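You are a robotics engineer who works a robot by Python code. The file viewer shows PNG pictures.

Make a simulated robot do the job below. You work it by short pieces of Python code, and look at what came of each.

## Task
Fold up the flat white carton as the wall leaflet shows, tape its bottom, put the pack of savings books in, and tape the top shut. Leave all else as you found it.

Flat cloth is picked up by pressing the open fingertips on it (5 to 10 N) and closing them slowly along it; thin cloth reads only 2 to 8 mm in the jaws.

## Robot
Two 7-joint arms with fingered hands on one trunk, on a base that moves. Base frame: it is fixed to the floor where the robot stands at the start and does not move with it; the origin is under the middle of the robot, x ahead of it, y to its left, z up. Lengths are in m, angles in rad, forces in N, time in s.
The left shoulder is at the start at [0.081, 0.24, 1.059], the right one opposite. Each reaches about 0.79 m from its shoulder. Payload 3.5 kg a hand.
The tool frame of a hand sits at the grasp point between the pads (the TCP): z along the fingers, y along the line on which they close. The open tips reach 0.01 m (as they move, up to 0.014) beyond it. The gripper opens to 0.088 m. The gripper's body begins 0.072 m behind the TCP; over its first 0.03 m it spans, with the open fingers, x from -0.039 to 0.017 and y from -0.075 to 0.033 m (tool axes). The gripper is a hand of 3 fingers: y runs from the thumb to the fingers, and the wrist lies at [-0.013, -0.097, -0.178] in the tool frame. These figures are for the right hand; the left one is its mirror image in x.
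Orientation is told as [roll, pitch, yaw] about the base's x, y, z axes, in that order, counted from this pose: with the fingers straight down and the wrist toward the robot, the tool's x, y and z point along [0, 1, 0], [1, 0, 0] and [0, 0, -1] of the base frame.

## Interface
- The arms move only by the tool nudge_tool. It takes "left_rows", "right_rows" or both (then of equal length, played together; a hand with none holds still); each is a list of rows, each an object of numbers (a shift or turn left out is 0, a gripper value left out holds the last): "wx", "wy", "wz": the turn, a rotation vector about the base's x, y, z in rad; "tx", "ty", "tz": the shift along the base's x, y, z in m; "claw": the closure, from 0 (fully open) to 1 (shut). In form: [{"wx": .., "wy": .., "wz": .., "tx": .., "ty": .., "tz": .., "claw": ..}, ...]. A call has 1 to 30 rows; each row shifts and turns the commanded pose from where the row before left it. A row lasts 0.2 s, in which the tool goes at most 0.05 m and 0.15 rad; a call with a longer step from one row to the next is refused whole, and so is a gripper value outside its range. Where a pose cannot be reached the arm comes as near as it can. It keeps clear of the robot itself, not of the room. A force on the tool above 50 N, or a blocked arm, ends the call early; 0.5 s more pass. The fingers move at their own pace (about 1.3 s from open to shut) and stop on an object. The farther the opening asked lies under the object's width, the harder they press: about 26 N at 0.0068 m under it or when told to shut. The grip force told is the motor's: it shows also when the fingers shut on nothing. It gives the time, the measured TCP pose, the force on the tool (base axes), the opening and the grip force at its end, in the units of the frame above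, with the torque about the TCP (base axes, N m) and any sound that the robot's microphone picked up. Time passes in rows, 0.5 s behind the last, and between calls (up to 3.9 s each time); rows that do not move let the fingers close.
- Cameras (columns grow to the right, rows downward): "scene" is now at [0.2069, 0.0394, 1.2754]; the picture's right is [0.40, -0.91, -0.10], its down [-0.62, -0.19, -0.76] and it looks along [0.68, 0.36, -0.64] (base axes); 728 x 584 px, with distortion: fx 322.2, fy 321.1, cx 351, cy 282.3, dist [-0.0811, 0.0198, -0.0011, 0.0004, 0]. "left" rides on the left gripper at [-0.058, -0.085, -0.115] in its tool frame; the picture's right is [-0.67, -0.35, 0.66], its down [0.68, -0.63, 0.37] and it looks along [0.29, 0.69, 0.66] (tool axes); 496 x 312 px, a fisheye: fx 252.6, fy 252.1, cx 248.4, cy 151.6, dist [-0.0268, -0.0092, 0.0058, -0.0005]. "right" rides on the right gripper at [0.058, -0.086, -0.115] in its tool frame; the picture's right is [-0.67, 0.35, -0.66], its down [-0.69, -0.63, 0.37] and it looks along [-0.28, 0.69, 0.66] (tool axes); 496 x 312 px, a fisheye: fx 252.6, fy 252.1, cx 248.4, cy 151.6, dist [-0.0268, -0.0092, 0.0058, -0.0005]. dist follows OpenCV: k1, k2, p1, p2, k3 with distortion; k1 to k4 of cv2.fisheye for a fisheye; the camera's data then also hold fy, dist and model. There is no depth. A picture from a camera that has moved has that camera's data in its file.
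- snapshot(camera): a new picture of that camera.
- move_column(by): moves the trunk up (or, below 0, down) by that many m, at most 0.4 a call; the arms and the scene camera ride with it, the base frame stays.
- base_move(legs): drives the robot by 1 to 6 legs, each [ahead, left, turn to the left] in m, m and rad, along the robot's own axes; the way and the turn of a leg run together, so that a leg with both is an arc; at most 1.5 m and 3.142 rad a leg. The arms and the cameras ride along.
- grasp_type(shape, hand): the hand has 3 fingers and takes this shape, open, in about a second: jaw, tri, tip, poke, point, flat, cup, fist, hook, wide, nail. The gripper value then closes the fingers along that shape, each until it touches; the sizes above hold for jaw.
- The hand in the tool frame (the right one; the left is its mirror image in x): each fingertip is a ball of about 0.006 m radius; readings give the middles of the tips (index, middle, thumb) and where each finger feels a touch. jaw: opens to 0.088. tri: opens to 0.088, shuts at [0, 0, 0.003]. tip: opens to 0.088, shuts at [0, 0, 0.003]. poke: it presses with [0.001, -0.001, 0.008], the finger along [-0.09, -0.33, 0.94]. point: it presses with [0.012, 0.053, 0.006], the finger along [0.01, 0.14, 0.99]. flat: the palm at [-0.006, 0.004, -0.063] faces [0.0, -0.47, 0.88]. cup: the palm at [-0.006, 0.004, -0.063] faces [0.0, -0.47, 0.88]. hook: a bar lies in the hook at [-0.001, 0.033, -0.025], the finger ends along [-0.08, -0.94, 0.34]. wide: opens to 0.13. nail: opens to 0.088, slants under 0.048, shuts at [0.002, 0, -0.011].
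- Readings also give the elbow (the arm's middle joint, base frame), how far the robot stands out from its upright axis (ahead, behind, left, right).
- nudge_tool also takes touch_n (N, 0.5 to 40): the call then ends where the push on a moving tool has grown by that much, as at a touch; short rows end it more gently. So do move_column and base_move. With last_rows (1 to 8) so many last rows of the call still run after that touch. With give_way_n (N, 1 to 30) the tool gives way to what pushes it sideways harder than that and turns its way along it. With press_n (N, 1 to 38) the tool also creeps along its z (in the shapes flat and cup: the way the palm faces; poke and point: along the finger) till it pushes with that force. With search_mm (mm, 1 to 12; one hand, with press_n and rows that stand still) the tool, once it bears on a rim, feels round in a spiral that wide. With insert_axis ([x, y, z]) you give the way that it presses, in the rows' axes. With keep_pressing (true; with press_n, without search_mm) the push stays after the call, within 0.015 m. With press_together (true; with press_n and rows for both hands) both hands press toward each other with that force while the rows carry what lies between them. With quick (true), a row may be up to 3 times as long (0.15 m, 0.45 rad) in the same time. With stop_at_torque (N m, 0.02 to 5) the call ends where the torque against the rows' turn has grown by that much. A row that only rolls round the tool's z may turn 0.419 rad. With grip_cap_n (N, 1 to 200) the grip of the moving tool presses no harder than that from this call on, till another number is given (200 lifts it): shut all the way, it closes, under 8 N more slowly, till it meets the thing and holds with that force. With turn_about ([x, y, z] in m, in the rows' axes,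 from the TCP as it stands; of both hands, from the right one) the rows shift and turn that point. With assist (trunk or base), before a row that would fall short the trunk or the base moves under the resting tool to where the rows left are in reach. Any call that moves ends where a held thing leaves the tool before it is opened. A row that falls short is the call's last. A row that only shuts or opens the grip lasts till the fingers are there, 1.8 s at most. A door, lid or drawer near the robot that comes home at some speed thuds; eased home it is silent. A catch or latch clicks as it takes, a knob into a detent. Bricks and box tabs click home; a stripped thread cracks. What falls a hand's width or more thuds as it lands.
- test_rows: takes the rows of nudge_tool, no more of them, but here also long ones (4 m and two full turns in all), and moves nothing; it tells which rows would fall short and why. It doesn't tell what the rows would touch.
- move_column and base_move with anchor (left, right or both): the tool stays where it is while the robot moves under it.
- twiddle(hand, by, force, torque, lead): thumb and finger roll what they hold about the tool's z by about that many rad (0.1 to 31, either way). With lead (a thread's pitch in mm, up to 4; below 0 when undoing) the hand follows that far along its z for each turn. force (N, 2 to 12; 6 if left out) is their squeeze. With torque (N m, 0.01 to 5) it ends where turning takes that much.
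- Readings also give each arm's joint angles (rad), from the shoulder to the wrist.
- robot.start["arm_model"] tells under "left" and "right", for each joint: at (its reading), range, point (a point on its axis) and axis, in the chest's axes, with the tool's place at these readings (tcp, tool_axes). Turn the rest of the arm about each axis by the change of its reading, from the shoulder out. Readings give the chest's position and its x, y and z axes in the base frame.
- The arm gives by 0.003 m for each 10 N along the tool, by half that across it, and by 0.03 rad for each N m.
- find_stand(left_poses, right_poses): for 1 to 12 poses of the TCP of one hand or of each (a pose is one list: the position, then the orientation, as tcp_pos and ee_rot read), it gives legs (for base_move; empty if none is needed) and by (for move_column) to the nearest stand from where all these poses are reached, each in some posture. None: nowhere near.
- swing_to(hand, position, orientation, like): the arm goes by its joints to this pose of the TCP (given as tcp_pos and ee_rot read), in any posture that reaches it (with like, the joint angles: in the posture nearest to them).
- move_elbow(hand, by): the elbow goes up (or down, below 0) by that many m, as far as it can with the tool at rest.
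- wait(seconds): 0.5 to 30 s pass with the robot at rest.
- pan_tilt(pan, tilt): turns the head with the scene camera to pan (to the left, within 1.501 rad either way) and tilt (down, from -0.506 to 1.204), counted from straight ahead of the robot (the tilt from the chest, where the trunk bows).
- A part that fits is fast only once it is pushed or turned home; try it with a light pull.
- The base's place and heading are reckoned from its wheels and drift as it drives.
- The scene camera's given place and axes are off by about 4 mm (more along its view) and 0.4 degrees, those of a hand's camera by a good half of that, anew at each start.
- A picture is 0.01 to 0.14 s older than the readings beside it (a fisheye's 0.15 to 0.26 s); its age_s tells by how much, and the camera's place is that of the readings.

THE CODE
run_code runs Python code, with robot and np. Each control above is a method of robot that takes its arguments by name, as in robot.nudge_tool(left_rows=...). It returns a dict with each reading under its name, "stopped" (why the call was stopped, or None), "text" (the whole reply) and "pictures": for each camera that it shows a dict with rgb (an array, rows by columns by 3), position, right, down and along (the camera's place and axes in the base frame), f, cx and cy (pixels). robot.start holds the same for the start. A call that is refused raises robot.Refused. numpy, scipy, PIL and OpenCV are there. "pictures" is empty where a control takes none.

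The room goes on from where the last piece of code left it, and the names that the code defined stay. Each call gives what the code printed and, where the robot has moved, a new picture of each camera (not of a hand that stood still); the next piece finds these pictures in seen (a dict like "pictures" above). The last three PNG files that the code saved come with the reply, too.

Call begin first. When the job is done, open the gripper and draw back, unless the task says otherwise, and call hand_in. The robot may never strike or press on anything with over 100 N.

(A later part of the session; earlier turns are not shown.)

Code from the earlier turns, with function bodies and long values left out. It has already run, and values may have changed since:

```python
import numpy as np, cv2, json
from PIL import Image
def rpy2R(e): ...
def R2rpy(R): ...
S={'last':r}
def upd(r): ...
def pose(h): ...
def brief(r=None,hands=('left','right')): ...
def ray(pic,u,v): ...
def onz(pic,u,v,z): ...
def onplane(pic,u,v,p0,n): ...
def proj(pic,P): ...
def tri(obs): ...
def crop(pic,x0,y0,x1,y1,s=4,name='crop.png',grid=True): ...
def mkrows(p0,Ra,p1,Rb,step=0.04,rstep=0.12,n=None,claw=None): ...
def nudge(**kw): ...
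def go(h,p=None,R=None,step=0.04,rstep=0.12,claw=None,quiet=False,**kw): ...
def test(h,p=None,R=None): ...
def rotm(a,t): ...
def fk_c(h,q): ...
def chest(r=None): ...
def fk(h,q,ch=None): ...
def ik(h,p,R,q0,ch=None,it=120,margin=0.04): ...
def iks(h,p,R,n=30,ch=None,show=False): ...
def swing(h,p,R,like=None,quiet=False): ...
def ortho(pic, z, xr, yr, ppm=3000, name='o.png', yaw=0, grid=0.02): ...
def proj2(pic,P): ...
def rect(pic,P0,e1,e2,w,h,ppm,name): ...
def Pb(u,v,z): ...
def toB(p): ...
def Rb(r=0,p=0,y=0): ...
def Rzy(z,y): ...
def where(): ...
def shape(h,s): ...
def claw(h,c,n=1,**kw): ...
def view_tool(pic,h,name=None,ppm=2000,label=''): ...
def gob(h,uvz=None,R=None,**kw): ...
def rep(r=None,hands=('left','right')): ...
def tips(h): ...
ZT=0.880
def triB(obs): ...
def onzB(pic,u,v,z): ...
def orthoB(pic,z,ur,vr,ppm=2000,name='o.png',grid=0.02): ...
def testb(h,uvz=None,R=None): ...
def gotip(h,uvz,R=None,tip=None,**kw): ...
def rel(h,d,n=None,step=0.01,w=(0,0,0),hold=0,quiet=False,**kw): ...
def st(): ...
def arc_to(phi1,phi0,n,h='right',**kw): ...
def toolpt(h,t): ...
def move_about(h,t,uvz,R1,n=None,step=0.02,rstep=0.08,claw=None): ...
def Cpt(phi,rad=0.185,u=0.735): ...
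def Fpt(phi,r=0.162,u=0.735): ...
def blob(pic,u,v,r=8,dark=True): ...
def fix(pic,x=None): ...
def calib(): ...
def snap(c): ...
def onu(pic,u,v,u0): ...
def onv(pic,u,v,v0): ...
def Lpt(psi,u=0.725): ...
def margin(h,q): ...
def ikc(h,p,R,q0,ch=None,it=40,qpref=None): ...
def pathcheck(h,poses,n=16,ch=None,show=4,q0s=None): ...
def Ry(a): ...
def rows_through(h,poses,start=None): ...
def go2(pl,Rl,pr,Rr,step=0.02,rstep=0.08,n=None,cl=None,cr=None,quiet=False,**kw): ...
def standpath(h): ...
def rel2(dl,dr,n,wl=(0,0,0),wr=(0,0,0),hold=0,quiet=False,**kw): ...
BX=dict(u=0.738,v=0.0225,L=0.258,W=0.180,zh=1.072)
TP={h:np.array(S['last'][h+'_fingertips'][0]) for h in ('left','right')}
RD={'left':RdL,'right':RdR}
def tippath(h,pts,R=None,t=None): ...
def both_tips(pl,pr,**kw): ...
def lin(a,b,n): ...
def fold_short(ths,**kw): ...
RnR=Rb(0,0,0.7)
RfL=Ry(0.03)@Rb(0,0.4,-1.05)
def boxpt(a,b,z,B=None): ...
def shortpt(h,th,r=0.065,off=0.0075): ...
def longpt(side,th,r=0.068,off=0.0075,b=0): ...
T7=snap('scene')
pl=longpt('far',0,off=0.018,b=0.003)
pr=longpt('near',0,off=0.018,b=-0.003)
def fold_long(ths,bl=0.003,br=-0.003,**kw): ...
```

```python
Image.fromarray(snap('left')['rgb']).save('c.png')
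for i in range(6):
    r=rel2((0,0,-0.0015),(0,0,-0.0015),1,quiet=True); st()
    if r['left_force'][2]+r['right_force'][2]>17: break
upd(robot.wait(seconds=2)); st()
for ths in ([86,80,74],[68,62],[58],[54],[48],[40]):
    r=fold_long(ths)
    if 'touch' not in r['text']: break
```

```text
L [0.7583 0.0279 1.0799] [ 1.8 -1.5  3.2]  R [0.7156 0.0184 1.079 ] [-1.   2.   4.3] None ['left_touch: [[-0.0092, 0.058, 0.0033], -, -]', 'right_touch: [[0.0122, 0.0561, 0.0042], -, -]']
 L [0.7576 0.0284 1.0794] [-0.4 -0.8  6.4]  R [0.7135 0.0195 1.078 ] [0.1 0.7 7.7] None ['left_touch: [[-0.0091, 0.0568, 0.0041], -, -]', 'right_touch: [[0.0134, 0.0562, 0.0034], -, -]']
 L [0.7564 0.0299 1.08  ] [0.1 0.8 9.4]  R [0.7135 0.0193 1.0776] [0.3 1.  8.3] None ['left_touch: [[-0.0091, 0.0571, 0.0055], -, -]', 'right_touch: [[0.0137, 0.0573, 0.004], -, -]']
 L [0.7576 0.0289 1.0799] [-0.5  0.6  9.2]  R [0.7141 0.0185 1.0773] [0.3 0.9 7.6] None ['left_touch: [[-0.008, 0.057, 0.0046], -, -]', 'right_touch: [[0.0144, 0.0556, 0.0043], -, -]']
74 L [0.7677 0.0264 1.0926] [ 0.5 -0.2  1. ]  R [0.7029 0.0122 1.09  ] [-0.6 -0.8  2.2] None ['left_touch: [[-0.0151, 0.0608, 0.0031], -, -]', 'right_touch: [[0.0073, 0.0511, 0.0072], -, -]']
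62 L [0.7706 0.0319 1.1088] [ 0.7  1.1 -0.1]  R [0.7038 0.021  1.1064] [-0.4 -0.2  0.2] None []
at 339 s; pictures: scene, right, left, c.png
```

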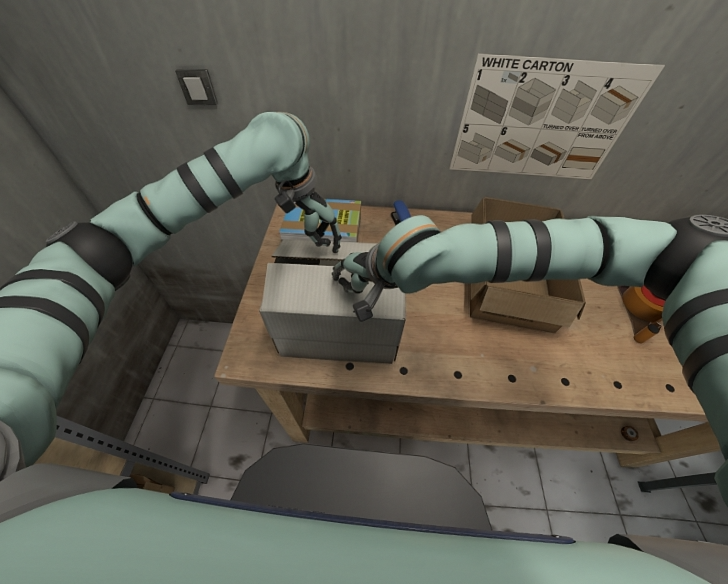

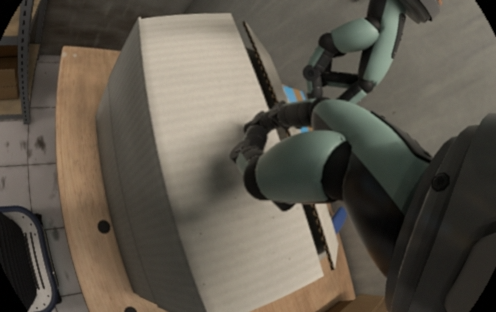

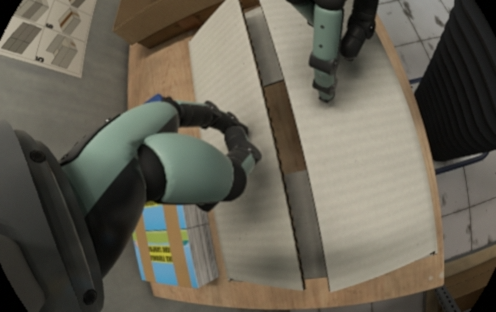

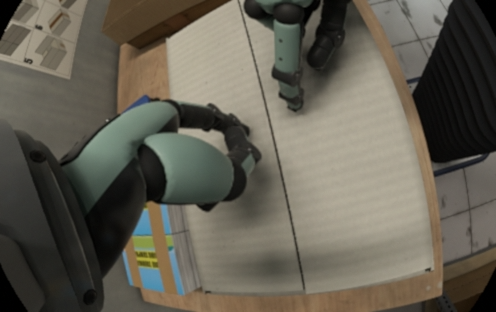

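```python
rel2((0,0.02,0.10),(-0.01,-0.03,0.10),4,quiet=True)
go2((0.70,0.20,1.24),Rb(0,-0.2,-0.3),(0.68,-0.28,1.2),Rb(0,-0.2,0),step=0.04,rstep=0.12)
shape('left','jaw'); shape('right','wide')
T8=snap('scene'); Image.fromarray(T8['rgb']).save('a.png')
r=upd(robot.base_move(legs=[[0,-0.42,0]])); where()
upd(robot.pan_tilt(pan=-0.1,tilt=0.85))
print(S['last']['right_fingertips'],S['last']['right_width'])
```

```text
t 343.4 stopped: None
  left [0.6978, 0.2003, 1.2394] rpy [0.005, -0.199, -0.301] F [-0.5, 0.1, 0.2] M [0.03, -0.01, -0.02] w 0.0805 g 0.1 q [0.53, 1.3, -0.27, 2.31, 1.46, -1.46, 1.13] elb [0.4, 0.47, 1.31]
  right [0.6763, -0.2786, 1.2006] rpy [-0.003, -0.202, -0.001] F [-0.1, -0.1, -0.3] M [-0.03, 0.02, -0.03] w 0.0807 g 0.1 q [1.23, 1.47, -1.26, 2.49, 1.12, -1.47, 1.96] elb [0.44, -0.55, 1.41]
robot uv [ 0.275 -0.47 ] hd 0.001 trunk [-0.431, 0.024]
  left [0.6985, -0.2194, 1.2399] rpy [0.005, -0.198, -0.301] F [0.5, 0.5, 0.8] w 0.0825 g 0.1 q [0.53, 1.3, -0.27, 2.31, 1.46, -1.46, 1.13] elb [0.41, 0.04, 1.31]
  right [0.6801, -0.6994, 1.2002] rpy [-0.001, -0.201, -0.001] F [0.6, -0.5, 0.0] w 0.1295 g 0.0 q [1.23, 1.47, -1.26, 2.49, 1.12, -1.47, 1.96] elb [0.44, -0.97, 1.41]
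[[0.0042, 0.0703, -0.0121], [-0.0093, 0.0708, -0.0108], [-0.0009, -0.0706, -0.0132]] 0.1295
at 350 s; pictures: scene, right, left, a.png
```

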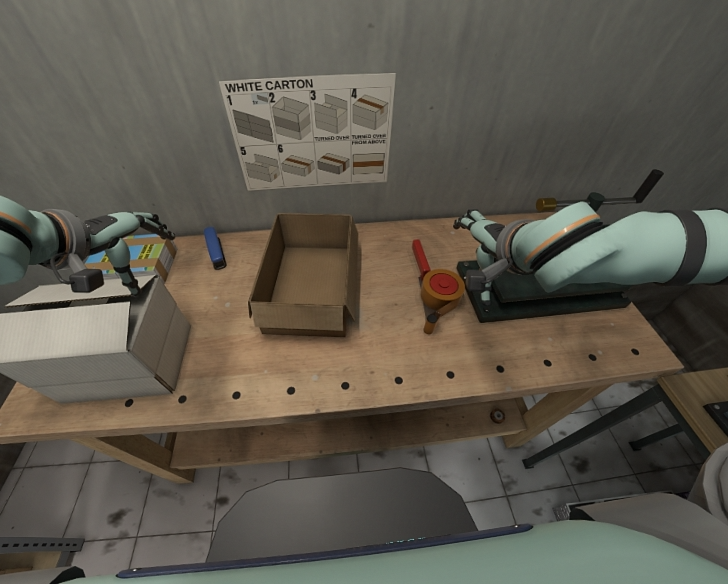

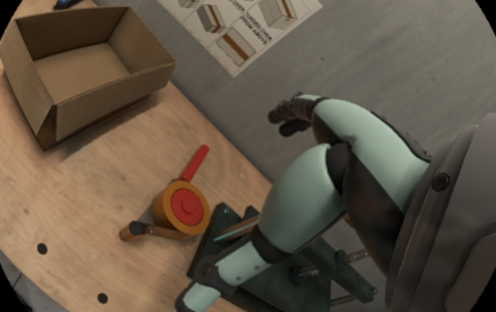

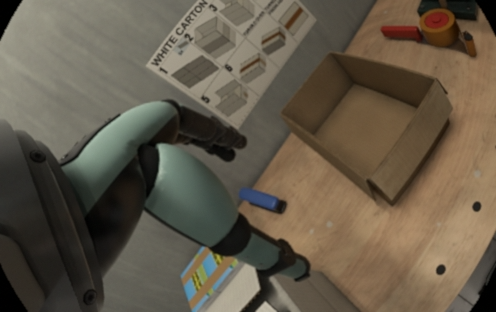

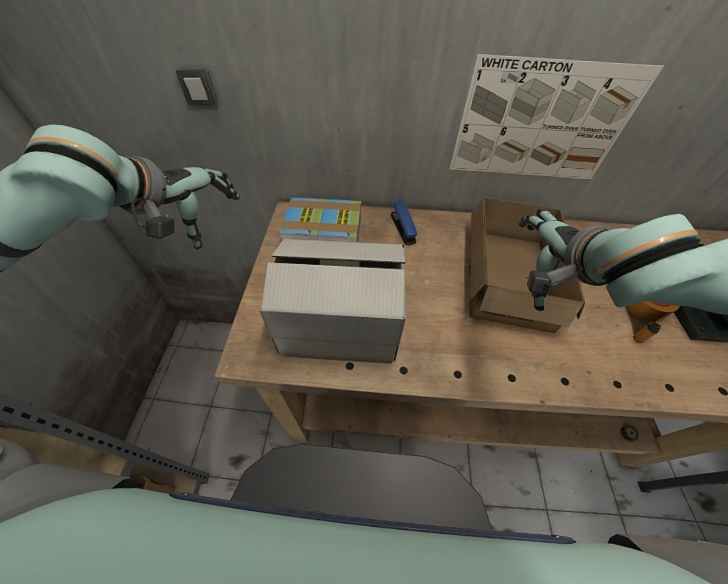

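```python
K0=fix(seen['scene']); K1=seen['right']
gob('right',(0.80,-0.76,1.08),Rb(0,0.1,-0.3))
K2=snap('right'); orthoB(K2,0.934,(0.70,1.08),(-0.88,-0.64),2500,'a.png'); orthoB(K0,0.905,(0.60,1.08),(-0.95,-0.5),2000,'b.png');
```

```text
t 351.2 stopped: None
  right [0.8027, -0.7597, 1.0773] rpy [-0.0, 0.101, -0.301] F [-0.1, -0.5, 0.4] M [-0.0, -0.02, -0.04] w 0.1296 g 0.1 q [1.15, 1.13, -1.34, 1.7, 1.3, -1.3, 1.68] elb [0.51, -0.93, 1.35]
at 351 s; pictures: scene, right, a.png, b.png
```

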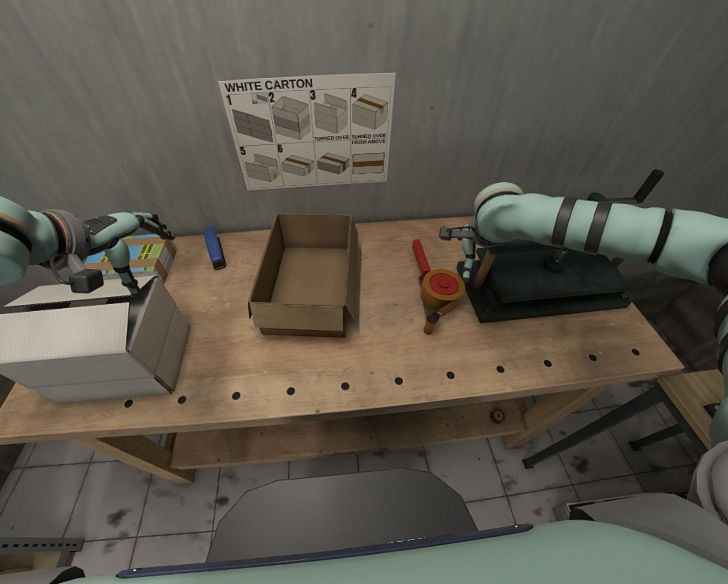

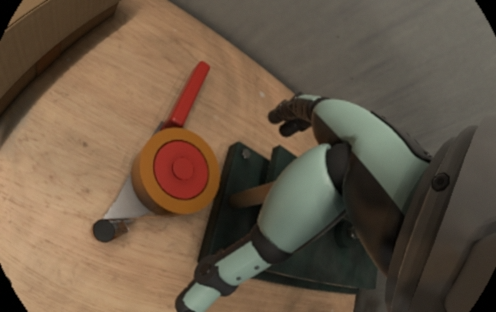

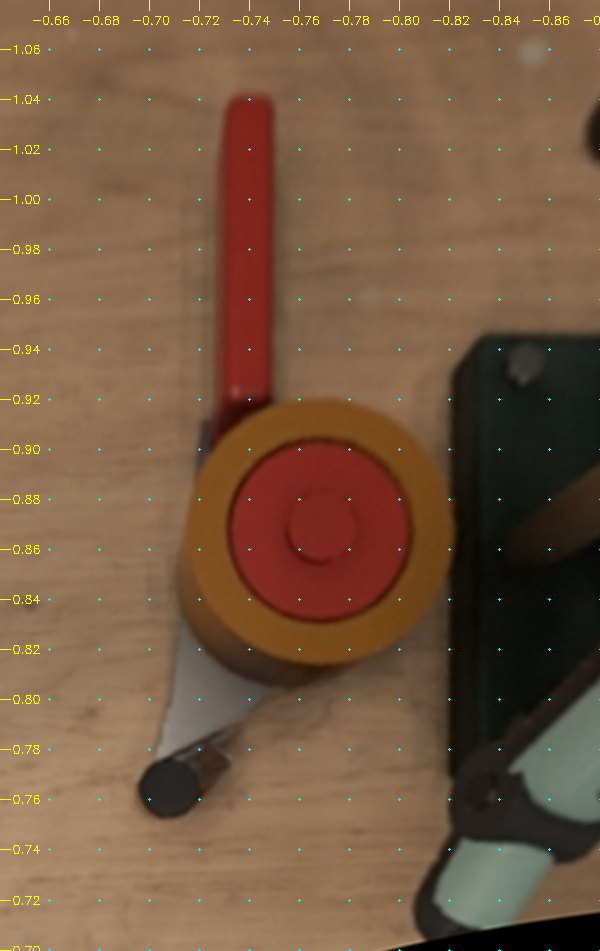

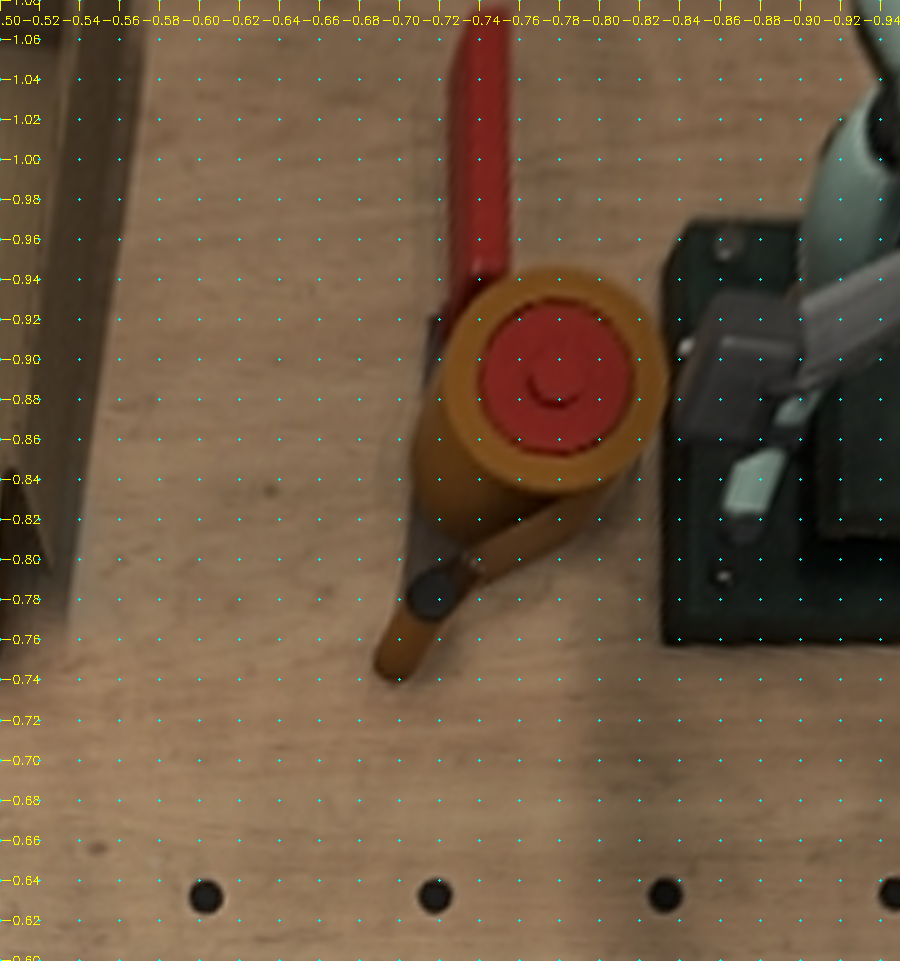

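```python
print(triB([(K1,185,205),(K2,183,169)]),triB([(K1,138,228),(K2,104,230)]))
GUN0=dict(roller=(0.7645,-0.708),roll=(0.868,-0.768),hend=(1.045,-0.739))
print('holes now',[onzB(K0,*blob(K0,u,v,7),ZT) for u,v in [(291,391),(345,386),(399,381),(451,375)]])
Rg=Rb(0,0,-0.6)
gob('right',(0.868,-0.768,0.97),Rg,step=0.03)
gob('right',(0.868,-0.768,0.935),Rg,step=0.01,touch_n=3)
print(tips('right'))
K3=snap('right'); crop(K3,100,40,400,312,3,'a.png')
```

```text
([0.8723, -0.7669, 0.9241], [0.0054, 0.0054]) ([0.7658, -0.7088, 0.9256], [0.0001, 0.0001])
holes now [array([ 0.6417, -0.37  ,  0.88  ]), array([ 0.6422, -0.4885,  0.88  ]), array([ 0.6424, -0.6077,  0.88  ]), array([ 0.6428, -0.7268,  0.88  ])]
t 353.3 stopped: None
  right [0.8672, -0.7674, 0.9704] rpy [-0.001, 0.0, -0.599] F [0.7, 0.4, 0.0] M [0.01, 0.01, 0.01] w 0.1296 g 0.0 q [1.06, 0.77, -1.39, 1.17, 1.03, -1.22, 1.91] elb [0.56, -0.85, 1.27]
t 355.0 stopped: None
  right [0.8672, -0.7694, 0.9355] rpy [-0.001, 0.0, -0.599] F [0.5, -0.3, -0.3] M [-0.01, -0.03, -0.02] w 0.1296 g 0.0 q [1.01, 0.7, -1.4, 1.05, 0.97, -1.13, 1.87] elb [0.55, -0.84, 1.25]
[[ 0.92767146 -0.80550896  0.94759579]
 [ 0.92047216 -0.81694158  0.94630929]
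 [ 0.80842733 -0.73027834  0.94870089]]
at 355 s; pictures: scene, right, a.png
```

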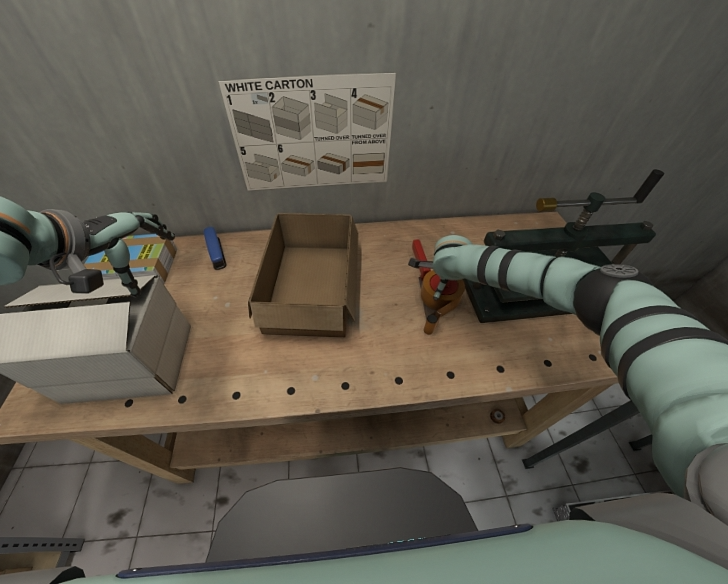

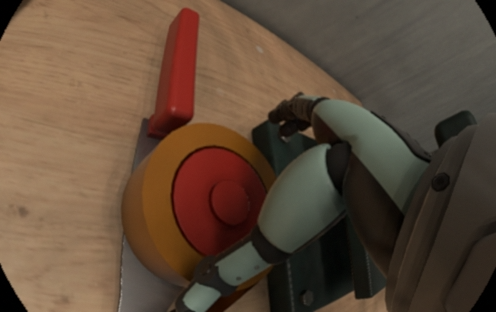

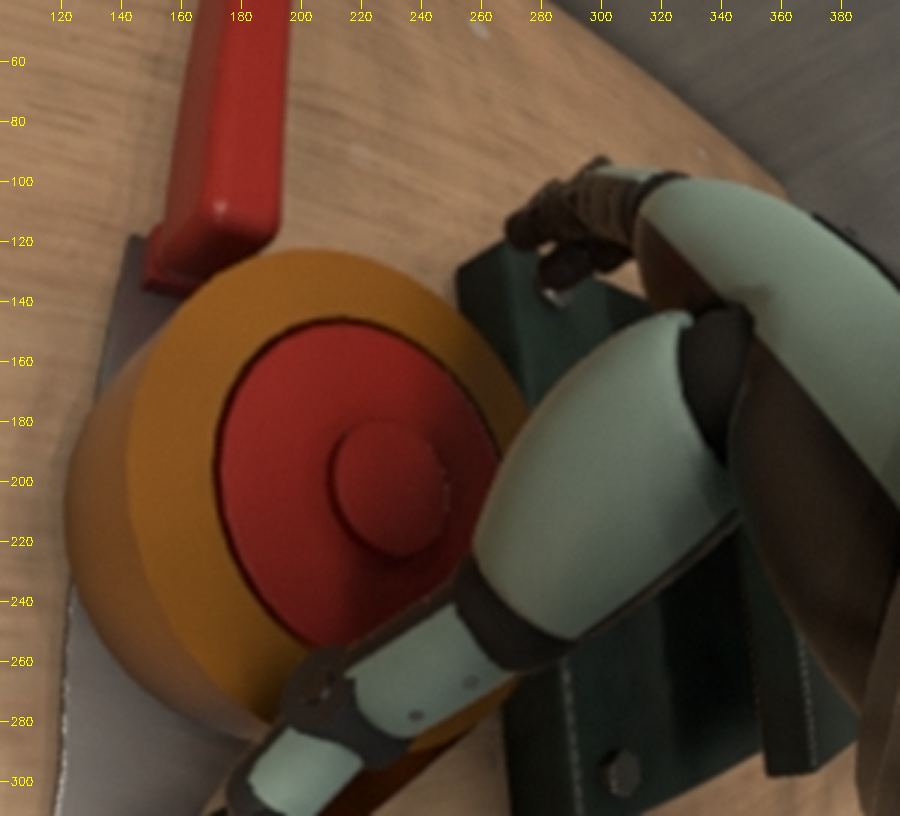

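```python
yv=toB(Rg[:,1]); c=np.array([0.868,-0.768,0])-0.003*yv
gob('right',(c[0],c[1],0.93),Rg,step=0.005)
gob('right',(c[0],c[1],0.900),Rg,step=0.003,touch_n=3)
print(tips('right'))
```

```text
t 355.7 stopped: None
  right [0.8652, -0.7661, 0.9307] rpy [-0.001, -0.001, -0.602] F [0.3, -0.2, 0.8] M [-0.01, 0.01, -0.01] w 0.1296 g 0.0 q [1.0, 0.69, -1.4, 1.04, 0.96, -1.13, 1.89] elb [0.55, -0.84, 1.25]
t 357.6 stopped: stopped in row 7 (right hand): the force on the tool changed by as much as was asked; the commanded pose now lies on the row's line, as far along as the tool got
  right [0.865, -0.768, 0.9182] rpy [-0.001, 0.001, -0.601] F [-1.2, -0.2, 2.4] M [0.04, 0.06, 0.01] w 0.1302 g 0.2 q [0.99, 0.65, -1.4, 0.98, 0.94, -1.08, 1.86] elb [0.55, -0.83, 1.24]
  >> right_touch: [-, -, [0.0007, -0.053, -0.0153]]
  >> stopped in row 7 (right hand): the force on the tool changed by as much as was asked; the commanded pose now lies on the row's line, as far along as the tool got
[[ 0.92535792 -0.80425718  0.93022549]
 [ 0.9181347  -0.81567465  0.92893849]
 [ 0.80626546 -0.72878889  0.93147149]]
at 358 s; pictures: scene, right
```

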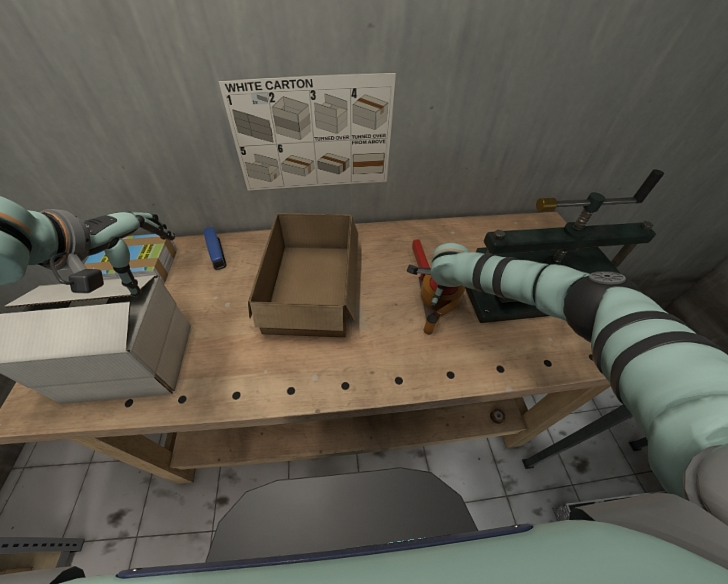

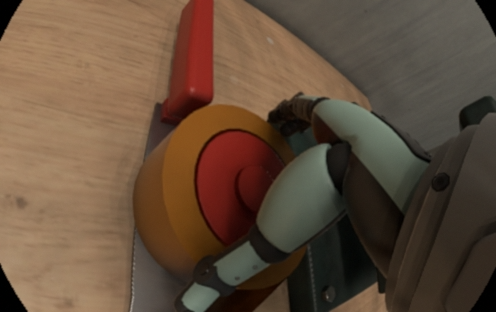

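```python
rel('right',(0,0,0.002),n=1,quiet=True)
for c_ in (0.08,0.15,0.22,0.35):
    r=claw('right',c_,n=2,grip_cap_n=200); rep(r,('right',)); print(r['right_fingertips'])
```

```text
t 359.5 stopped: None
  right [0.865, -0.7652, 0.9195] rpy [-0.001, 0.001, -0.601] F [-1.8, 0.9, 1.4] M [-0.01, 0.03, -0.02] w 0.1208 g 4.9 q [0.99, 0.66, -1.4, 1.0, 0.93, -1.09, 1.87] elb [0.55, -0.83, 1.24]
  >> left_mean force: [0.06, 0.03, -0.06]
  >> right_mean force: [-0.51, 0.41, 0.77]
  >> right_touch: [-, -, [-0.0011, -0.05, -0.0151]]
[[0.0048, 0.0632, -0.0073], [-0.0087, 0.0656, -0.0069], [0.0009, -0.0644, -0.0064]]
t 360.4 stopped: None
  right [0.8652, -0.7654, 0.9195] rpy [-0.001, 0.0, -0.601] F [-0.2, 0.9, 0.7] M [-0.02, 0.0, -0.01] w 0.1172 g 5.1 q [0.99, 0.66, -1.4, 1.0, 0.93, -1.09, 1.87] elb [0.55, -0.83, 1.24]
  >> left_mean force: [-0.13, 0.0, -0.2]
  >> right_mean force: [-0.24, 0.56, 1.39]
  >> right_touch: [[0.0059, 0.055, -0.0138], -, [-0.0006, -0.0506, -0.0149]]
[[0.0042, 0.0618, -0.007], [-0.0091, 0.0637, -0.0064], [0.0011, -0.0623, -0.0062]]
t 361.3 stopped: None
  right [0.865, -0.7665, 0.9198] rpy [-0.002, -0.004, -0.601] F [0.5, -0.1, 3.1] M [-0.08, -0.05, -0.06] w 0.1117 g 11.0 q [0.99, 0.66, -1.4, 1.0, 0.93, -1.09, 1.88] elb [0.55, -0.83, 1.24]
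  >> left_mean force: [0.03, 0.1, 0.13]
  >> right_mean force: [0.7, 0.45, 1.21]
  >> right_touch: [[0.0057, 0.0549, -0.0138], [-0.0096, 0.0532, -0.0031], [-0.0007, -0.051, -0.0141]]
[[0.0048, 0.0601, -0.0049], [-0.0088, 0.059, -0.0031], [0.0003, -0.0592, -0.0041]]
t 362.2 stopped: None
  right [0.8652, -0.7668, 0.9201] rpy [0.001, -0.01, -0.602] F [2.2, -1.6, 2.7] M [-0.1, -0.22, -0.03] w 0.1077 g 18.0 q [0.99, 0.66, -1.4, 1.0, 0.92, -1.1, 1.88] elb [0.55, -0.83, 1.24]
  >> left_mean force: [0.09, -0.22, 0.12]
  >> right_mean force: [0.74, -0.32, 2.47]
  >> right_touch: [[0.0064, 0.0548, -0.0129], [-0.009, 0.0539, -0.0012], [-0.0001, -0.0515, -0.0153]]
[[0.0054, 0.059, -0.0037], [-0.0087, 0.0587, -0.002], [0.0009, -0.057, -0.003]]
at 362 s; pictures: scene, right
```

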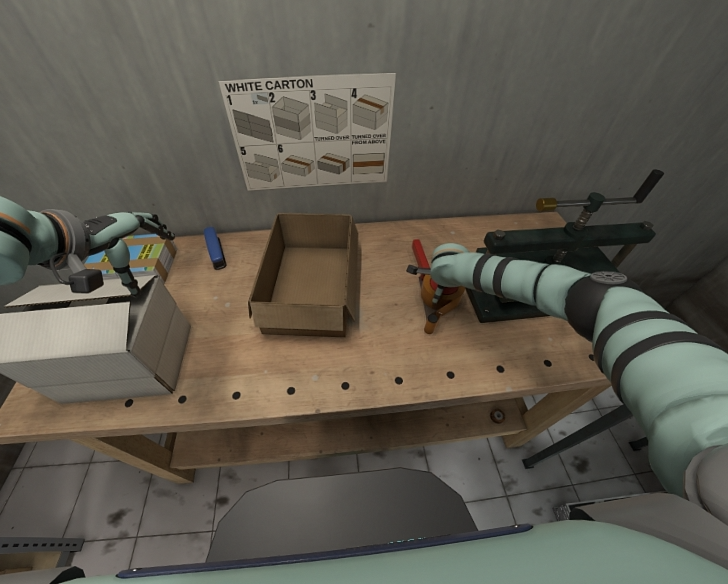

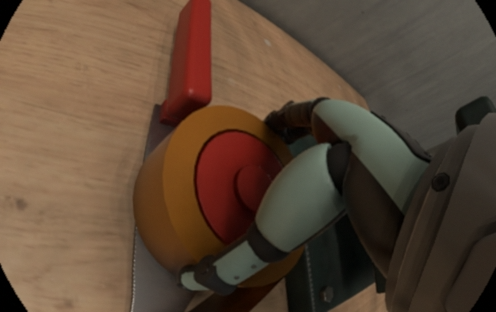

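```python
r=claw('right',1.0,n=3); rep(r,('right',)); print(r['right_fingertips'])
K4=snap('right')
rel('right',(0,0,0.018),n=6)
r=upd(robot.wait(seconds=2)); rep(r,('right',)); print(r['right_fingertips'])
K5=snap('right')
Image.fromarray(np.hstack([K4['rgb'],K5['rgb']])).resize((1488,468)).save('a.png')
```

```text
t 363.3 stopped: None
  right [0.8659, -0.7673, 0.9204] rpy [-0.001, -0.008, -0.6] F [0.7, -0.8, 3.6] M [-0.08, -0.17, -0.04] w 0.1072 g 26.4 q [0.99, 0.66, -1.4, 1.0, 0.93, -1.09, 1.88] elb [0.55, -0.83, 1.24]
  >> left_mean force: [0.06, -0.16, -0.28]
  >> right_mean force: [1.72, -0.64, 3.6]
  >> right_touch: [[0.0054, 0.0539, -0.0134], [-0.0088, 0.0536, -0.0019], [-0.0006, -0.052, -0.0131]]
[[0.0053, 0.0576, -0.0046], [-0.0091, 0.0569, -0.0019], [0.0005, -0.0574, -0.0024]]
t 364.8 stopped: None
  right [0.8653, -0.7659, 0.9369] rpy [-0.004, -0.001, -0.6] F [-0.1, -0.5, -4.4] M [-0.02, 0.04, -0.02] w 0.1065 g 25.8 q [1.0, 0.7, -1.38, 1.07, 0.96, -1.15, 1.89] elb [0.55, -0.84, 1.25]
  >> right_touch: [[0.0055, 0.0534, -0.0131], [-0.009, 0.0529, -0.0021], [-0.0004, -0.0522, -0.0142]]
  tip [ 0.9155 -0.7943  0.9402]
t 366.8 stopped: None
  right [0.8653, -0.7661, 0.9367] rpy [-0.004, -0.001, -0.6] F [-0.3, -0.1, -4.6] M [-0.01, 0.04, 0.01] w 0.1051 g 26.1 q [1.0, 0.7, -1.38, 1.07, 0.96, -1.15, 1.89] elb [0.55, -0.84, 1.25]
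  >> left_mean force: [0.02, 0.01, -0.13]
  >> right_mean force: [-0.12, 0.0, -4.14]
  >> right_touch: [[0.0063, 0.0528, -0.0112], [-0.0094, 0.052, -0.0009], [0.0013, -0.0521, -0.0139]]
[[0.0054, 0.0571, -0.003], [-0.0083, 0.0557, 0.0001], [0.0026, -0.0579, -0.003]]
at 367 s; pictures: scene, right, a.png
```

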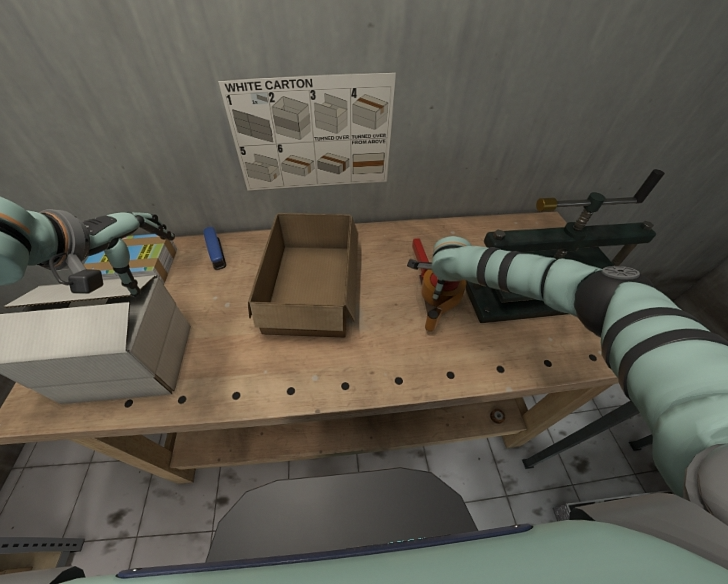

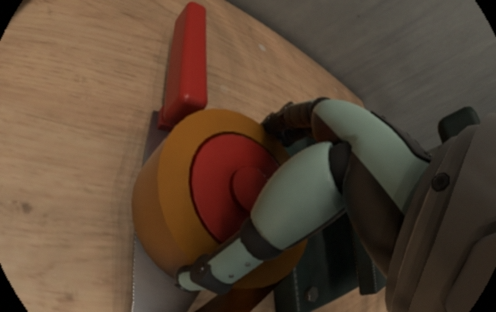

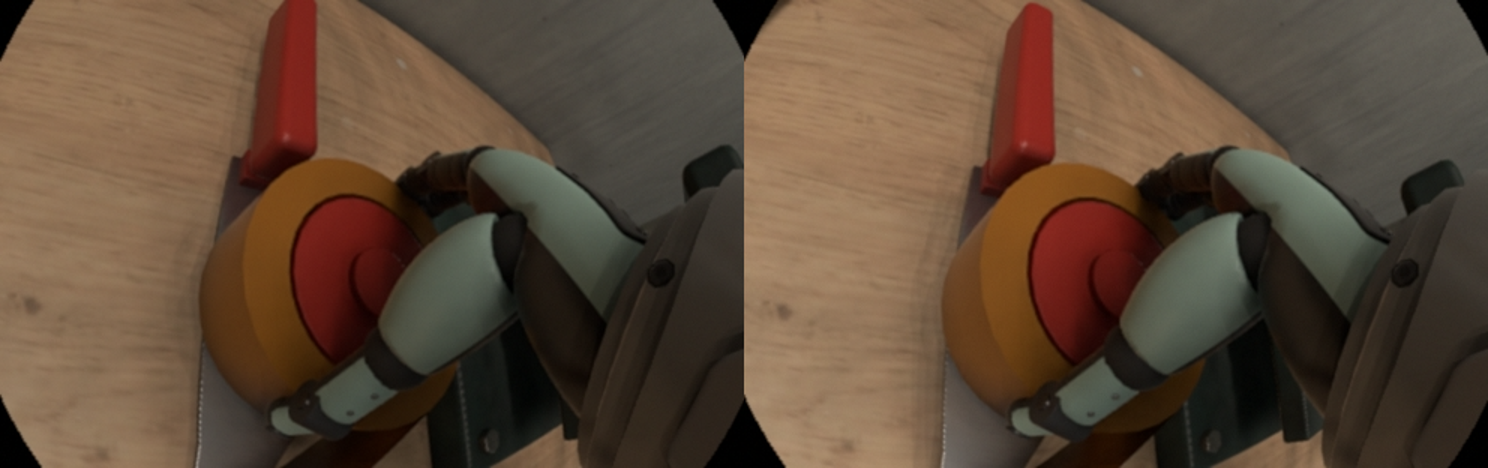

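```python
ims=[]
for i in range(3):
    r=upd(robot.wait(seconds=8)); print(r['right_width'],r['right_grip_force'],r['right_fingertips'],[l for l in r['text'].split('\n') if 'right_touch' in l or 'right_mean' in l])
K6=snap('right')
def redmask(im):
    im=im.astype(int); return (im[...,0]>im[...,1]*2.0)&(im[...,0]>70)
d=np.zeros_like(K5['rgb']); d[...,0]=redmask(K5['rgb'])*255; d[...,1]=redmask(K6['rgb'])*255; d[...,2]=redmask(K4['rgb'])*255
Image.fromarray(np.hstack([K6['rgb'],d])).resize((1488,468)).save('a.png')
```

```text
0.1047 26.2 [[0.0054, 0.0571, -0.003], [-0.0088, 0.0542, -0.0001], [-0.0004, -0.0579, -0.0026]] ['right_mean force: [-0.03, 0.0, -4.02]', 'right_touch: [[0.0056, 0.0532, -0.0114], [-0.009, 0.0516, -0.0009], [-0.0001, -0.0526, -0.0137]]']
0.1039 26.1 [[0.0044, 0.0571, -0.0031], [-0.0088, 0.0542, -0.0001], [-0.0004, -0.0579, -0.0026]] ['right_mean force: [0.06, -0.03, -4.04]', 'right_touch: [[0.0055, 0.0525, -0.0101], [-0.0084, 0.0515, -0.0001], [-0.0004, -0.0533, -0.0134]]']
0.1039 26.7 [[0.0044, 0.0571, -0.0031], [-0.0088, 0.0542, -0.0001], [-0.0004, -0.0579, -0.0026]] ['right_mean force: [0.03, -0.01, -4.1]', 'right_touch: [[0.005, 0.053, -0.0099], [-0.0086, 0.0525, -0.0008], [0.0006, -0.052, -0.0136]]']
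at 391 s; pictures: scene, a.png
```

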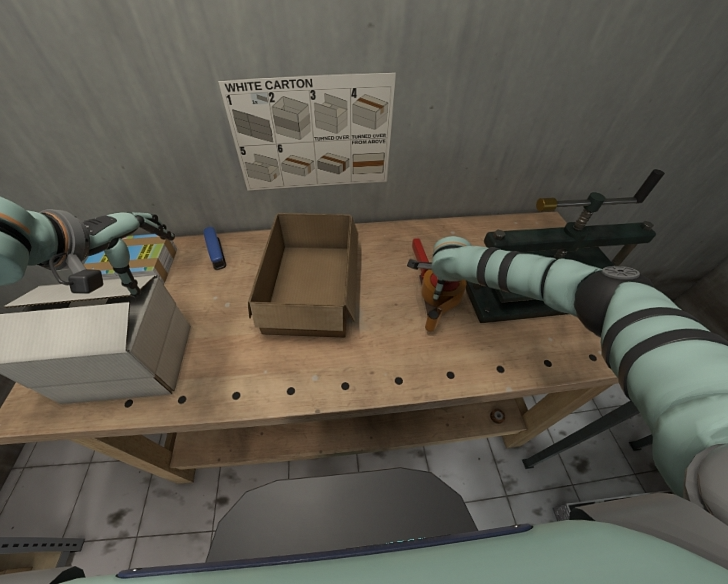

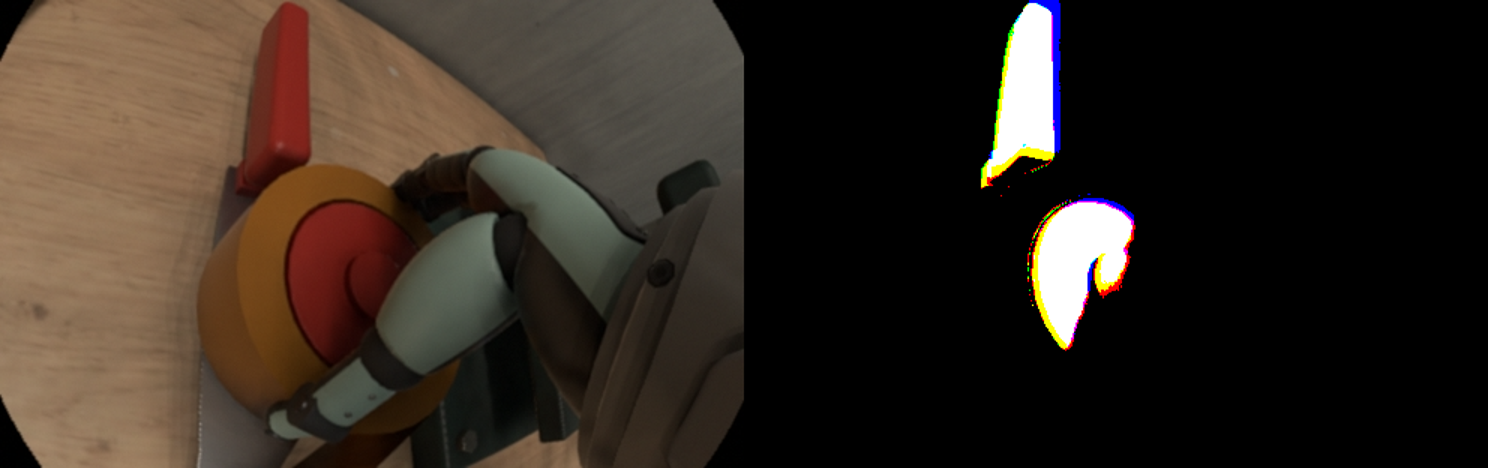

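```python
GR0=dict(p=pose('right')[0].copy(),R=pose('right')[1].copy())   # 0.0165 above the pick pose
gob('right',(0.85,-0.755,0.975),step=0.015)
gob('right',(0.67,-0.745,0.975),step=0.025)
gob('right',(0.66,-0.745,0.945),Rb(0,0,0.97),step=0.02,rstep=0.1)
shape('left','poke')
gob('left',(0.58,-0.50,1.05),Rb(0,0,-0.9))
```

```text
t 392.2 stopped: None
  right [0.8496, -0.7567, 0.975] rpy [-0.004, -0.001, -0.6] F [-0.1, -1.0, -3.6] M [0.01, 0.03, -0.04] w 0.1002 g 25.9 q [1.02, 0.8, -1.35, 1.29, 1.01, -1.32, 1.98] elb [0.54, -0.86, 1.27]
  >> right_touch: [[0.0052, 0.0523, -0.0045], [-0.0095, 0.0499, 0.0009], [0.0006, -0.053, -0.0093]]
t 394.4 stopped: None
  right [0.6713, -0.7435, 0.9759] rpy [-0.004, -0.001, -0.6] F [0.2, -0.2, -4.3] M [0.02, -0.0, -0.02] w 0.0998 g 26.1 q [0.82, 1.08, -1.4, 2.06, 0.93, -1.73, 2.53] elb [0.47, -0.94, 1.27]
  >> right_touch: [[0.0056, 0.0523, -0.0028], [-0.0094, 0.0509, 0.0006], [-0.0002, -0.0528, -0.0088]]
t 398.1 stopped: None
  right [0.6571, -0.7452, 0.9457] rpy [0.009, 0.003, 0.97] F [-0.3, 0.2, -3.8] M [-0.01, 0.05, -0.03] w 0.0983 g 25.9 q [1.24, 1.21, -2.1, 1.78, 0.33, 0.05, 0.96] elb [0.49, -0.95, 1.36]
  >> right_touch: [[0.0052, 0.0534, -0.0039], [-0.009, 0.0541, 0.0006], [0.0007, -0.0515, -0.0069]]
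t 402.6 stopped: None
  left [0.5811, -0.5003, 1.0501] rpy [-0.004, 0.003, -0.897] F [0.4, -0.0, 0.0] M [-0.02, 0.02, -0.01] w 0.0 g 0.0 q [0.68, 0.48, -1.08, 2.18, 0.99, -1.64, 1.11] elb [0.5, -0.14, 1.16]
  >> right_touch: [[0.0045, 0.0543, -0.0037], [-0.0096, 0.0539, 0.0012], [0.0004, -0.0519, -0.0074]]
at 403 s; pictures: scene, right, left
```

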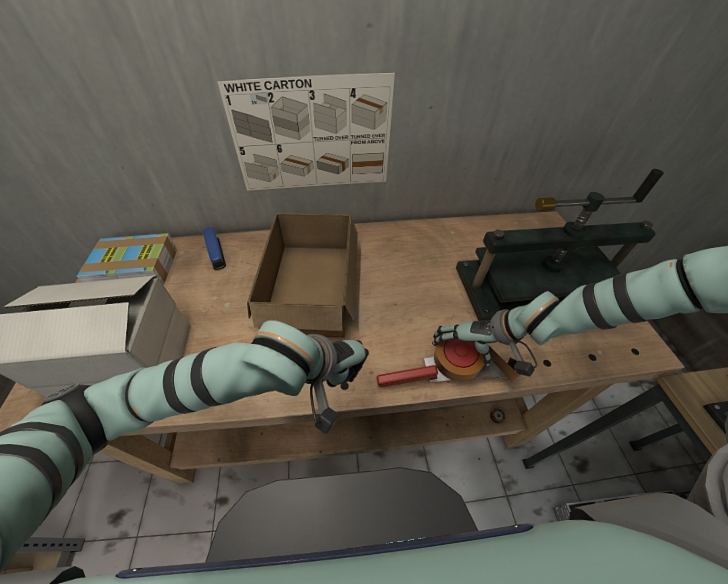

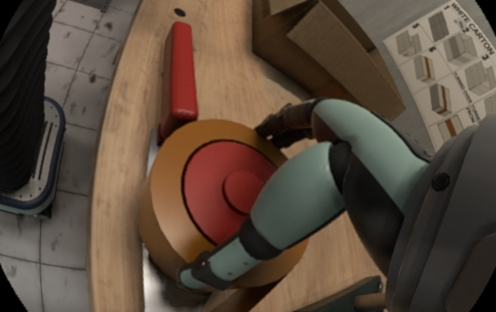

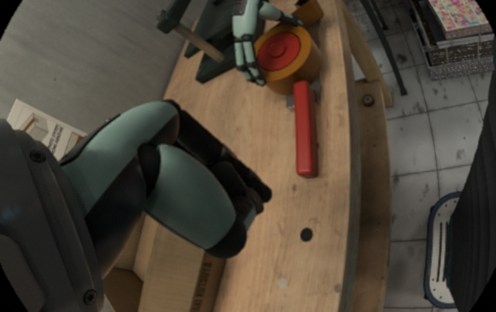

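```python
print(S['last']['right_fingertips'])
rel('right',(0,0,-0.03),step=0.003,touch_n=3.5)
print(S['last']['right_fingertips'])
```

```text
[[0.0049, 0.0562, -0.0028], [-0.0086, 0.0566, 0.0004], [-0.0002, -0.0562, -0.0014]]
t 404.6 stopped: stopped in row 7 (right hand): the force on the tool changed by as much as was asked; the commanded pose now lies on the row's line, as far along as the tool got
  right [0.6584, -0.745, 0.9292] rpy [0.015, -0.001, 0.968] F [-0.0, -0.2, -2.6] M [0.1, 0.04, -0.03] w 0.0998 g 26.2 q [1.19, 1.19, -2.06, 1.74, 0.32, 0.06, 0.94] elb [0.49, -0.94, 1.34]
  >> right_touch: [[0.0036, 0.0545, -0.0051], [-0.0092, 0.0528, 0.0011], [0.0007, -0.0517, -0.0073]]
  >> stopped in row 7 (right hand): the force on the tool changed by as much as was asked; the commanded pose now lies on the row's line, as far along as the tool got
  tip [ 0.6876 -0.696   0.9323]
[[0.0037, 0.0569, -0.003], [-0.0086, 0.0566, 0.0004], [0.0008, -0.0556, -0.0021]]
at 405 s; pictures: scene, right
```

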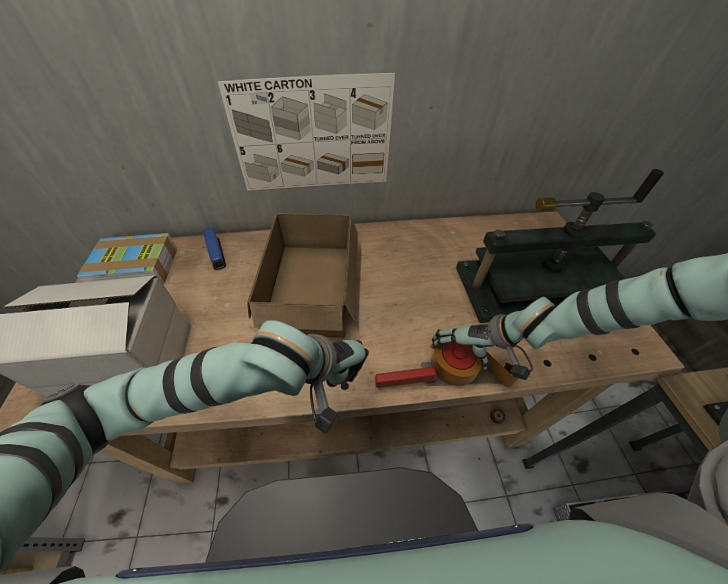

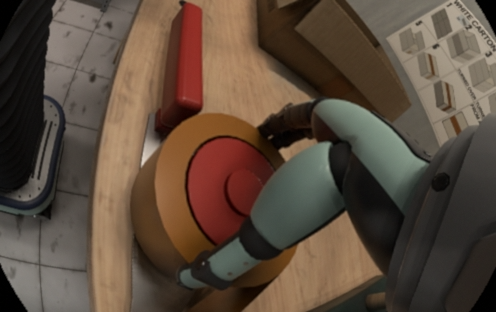

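```python
rel('right',(0,0,-0.003),n=2)
gotip('left',(0.600,-0.585,0.96),Rb(0,0,-0.9),step=0.03)
gotip('left',(0.600,-0.585,0.91),step=0.01,touch_n=3)
L0=snap('left')
rel('left',(0.02,0,0),step=0.002,touch_n=1.5)
def handle_dir(pic):
    m=redmask(pic['rgb']); return m
for i in range(5):
    r=rel('right',(0,0,0),n=1,w=(0,0,0.025),hold=2,quiet=True); print(i,np.round(toB(r['left_force']),1),np.round(toB(r['right_force']),1),r['right_moment'],r['right_width'],r['right_fingertips'],r['stopped'])
    if np.linalg.norm(r['left_force'])>6: break
```

```text
t 405.1 stopped: None
  right [0.6585, -0.7452, 0.9278] rpy [0.014, -0.006, 0.97] F [0.4, 0.2, 1.6] M [0.31, -0.08, -0.04] w 0.0998 g 26.1 q [1.17, 1.19, -2.05, 1.74, 0.32, 0.06, 0.94] elb [0.49, -0.94, 1.34]
  >> right_touch: [[0.0038, 0.0539, -0.0058], [-0.0088, 0.0535, 0.0011], [0.0003, -0.0518, -0.0077]]
  tip [ 0.6877 -0.6962  0.9312]
t 406.5 stopped: None
  left [0.6039, -0.5827, 0.9642] rpy [-0.002, 0.004, -0.9] F [0.8, 0.0, 0.0] M [0.01, 0.05, -0.03] w 0.0 g 0.1 q [0.68, 0.21, -1.19, 1.72, 0.74, -1.35, 0.97] elb [0.49, -0.21, 1.13]
  >> right_touch: [[0.0044, 0.0533, -0.0062], [-0.0098, 0.0535, 0.0007], [0.0, -0.0515, -0.0074]]
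  tip [ 0.6025 -0.5837  0.9614]
t 408.9 stopped: None
  left [0.6006, -0.5842, 0.9131] rpy [0.001, 0.001, -0.899] F [0.1, 0.9, -0.3] M [-0.03, 0.0, 0.0] w 0.0 g 0.0 q [0.63, 0.18, -1.25, 1.58, 0.61, -1.18, 0.91] elb [0.48, -0.22, 1.12]
  >> right_touch: [[0.0051, 0.0539, -0.0061], [-0.0085, 0.0532, 0.0011], [0.0003, -0.0513, -0.0067]]
  tip [ 0.5992 -0.5852  0.9103]
t 411.4 stopped: stopped in row 10 (left hand): the force on the tool changed by as much as was asked; the commanded pose now lies on the row's line, as far along as the tool got
  left [0.6151, -0.5851, 0.9134] rpy [0.003, 0.001, -0.899] F [-0.5, 0.5, -0.1] M [-0.0, -0.01, 0.0] w 0.0 g 0.0 q [0.65, 0.18, -1.24, 1.53, 0.64, -1.14, 0.88] elb [0.48, -0.23, 1.12]
  >> right_touch: [[0.0056, 0.0532, -0.0048], [-0.0094, 0.053, 0.0008], [0.0021, -0.0512, -0.0067]]
  >> stopped in row 10 (left hand): the force on the tool changed by as much as was asked; the commanded pose now lies on the row's line, as far along as the tool got
  tip [ 0.6124 -0.5858  0.9115]
0 [-1.2  0.6  0.4] [ 1.2  0.8 -1.3] [0.16, 0.02, -0.18] 0.0999 [[0.004, 0.0573, -0.0027], [-0.0086, 0.0566, 0.0004], [0.0016, -0.0557, -0.0019]] None
1 [-5.9  1.3  1.8] [ 4.5 -1.4 -1. ] [0.08, 0.08, -0.66] 0.0999 [[0.004, 0.0573, -0.0027], [-0.01, 0.0558, 0.0012], [0.002, -0.0559, -0.0022]] None
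at 413 s; pictures: scene, left
```

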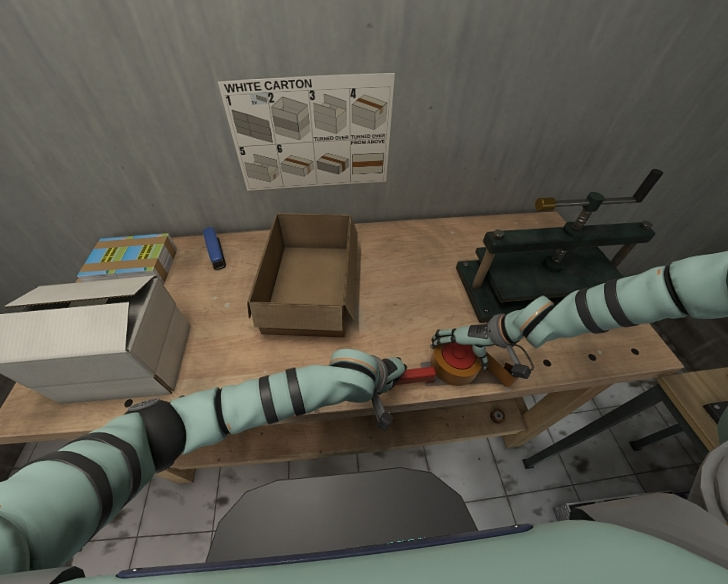

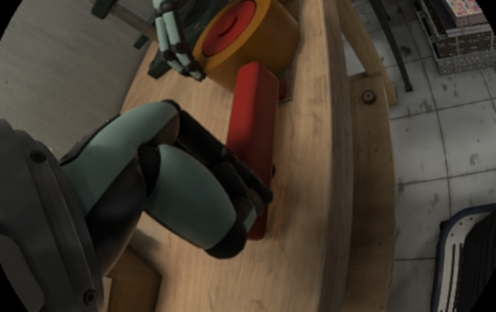

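```python
rel('right',(0,0,0),n=2,w=(0,0,-0.05),quiet=True)
rel('left',(-0.015,0,0),n=2,quiet=True); rel('left',(-0.01,0.06,0.12),step=0.03,quiet=True)
r=claw('right',0.2,n=2); r=claw('right',0.0,n=2); rep(r,('right',))
rel('right',(0,0,0.1),step=0.02)
K7=snap('right'); orthoB(K7,0.934,(0.55,0.78),(-0.9,-0.52),2500,'a.png')
K8=snap('left'); orthoB(K8,0.925,(0.55,0.78),(-0.9,-0.52),2500,'b.png');
```

```text
t 420.2 stopped: None
  right [0.6587, -0.7445, 0.9302] rpy [0.017, -0.006, 0.968] F [-0.0, -0.9, 1.0] M [-0.0, -0.03, 0.03] w 0.1298 g 0.0 q [1.18, 1.19, -2.05, 1.74, 0.33, 0.06, 0.94] elb [0.49, -0.94, 1.35]
  >> left_mean force: [-0.12, 0.14, 0.09]
  >> right_mean force: [0.15, 0.0, -0.22]
t 421.6 stopped: None
  right [0.6581, -0.745, 1.0273] rpy [0.014, -0.007, 0.966] F [0.1, -1.1, 0.4] M [0.03, 0.03, 0.01] w 0.1298 g 0.0 q [1.63, 1.3, -2.38, 1.96, 0.37, 0.09, 1.03] elb [0.48, -0.94, 1.44]
  tip [ 0.6937 -0.6849  1.0404]
at 422 s; pictures: scene, right, left, a.png, b.png
```

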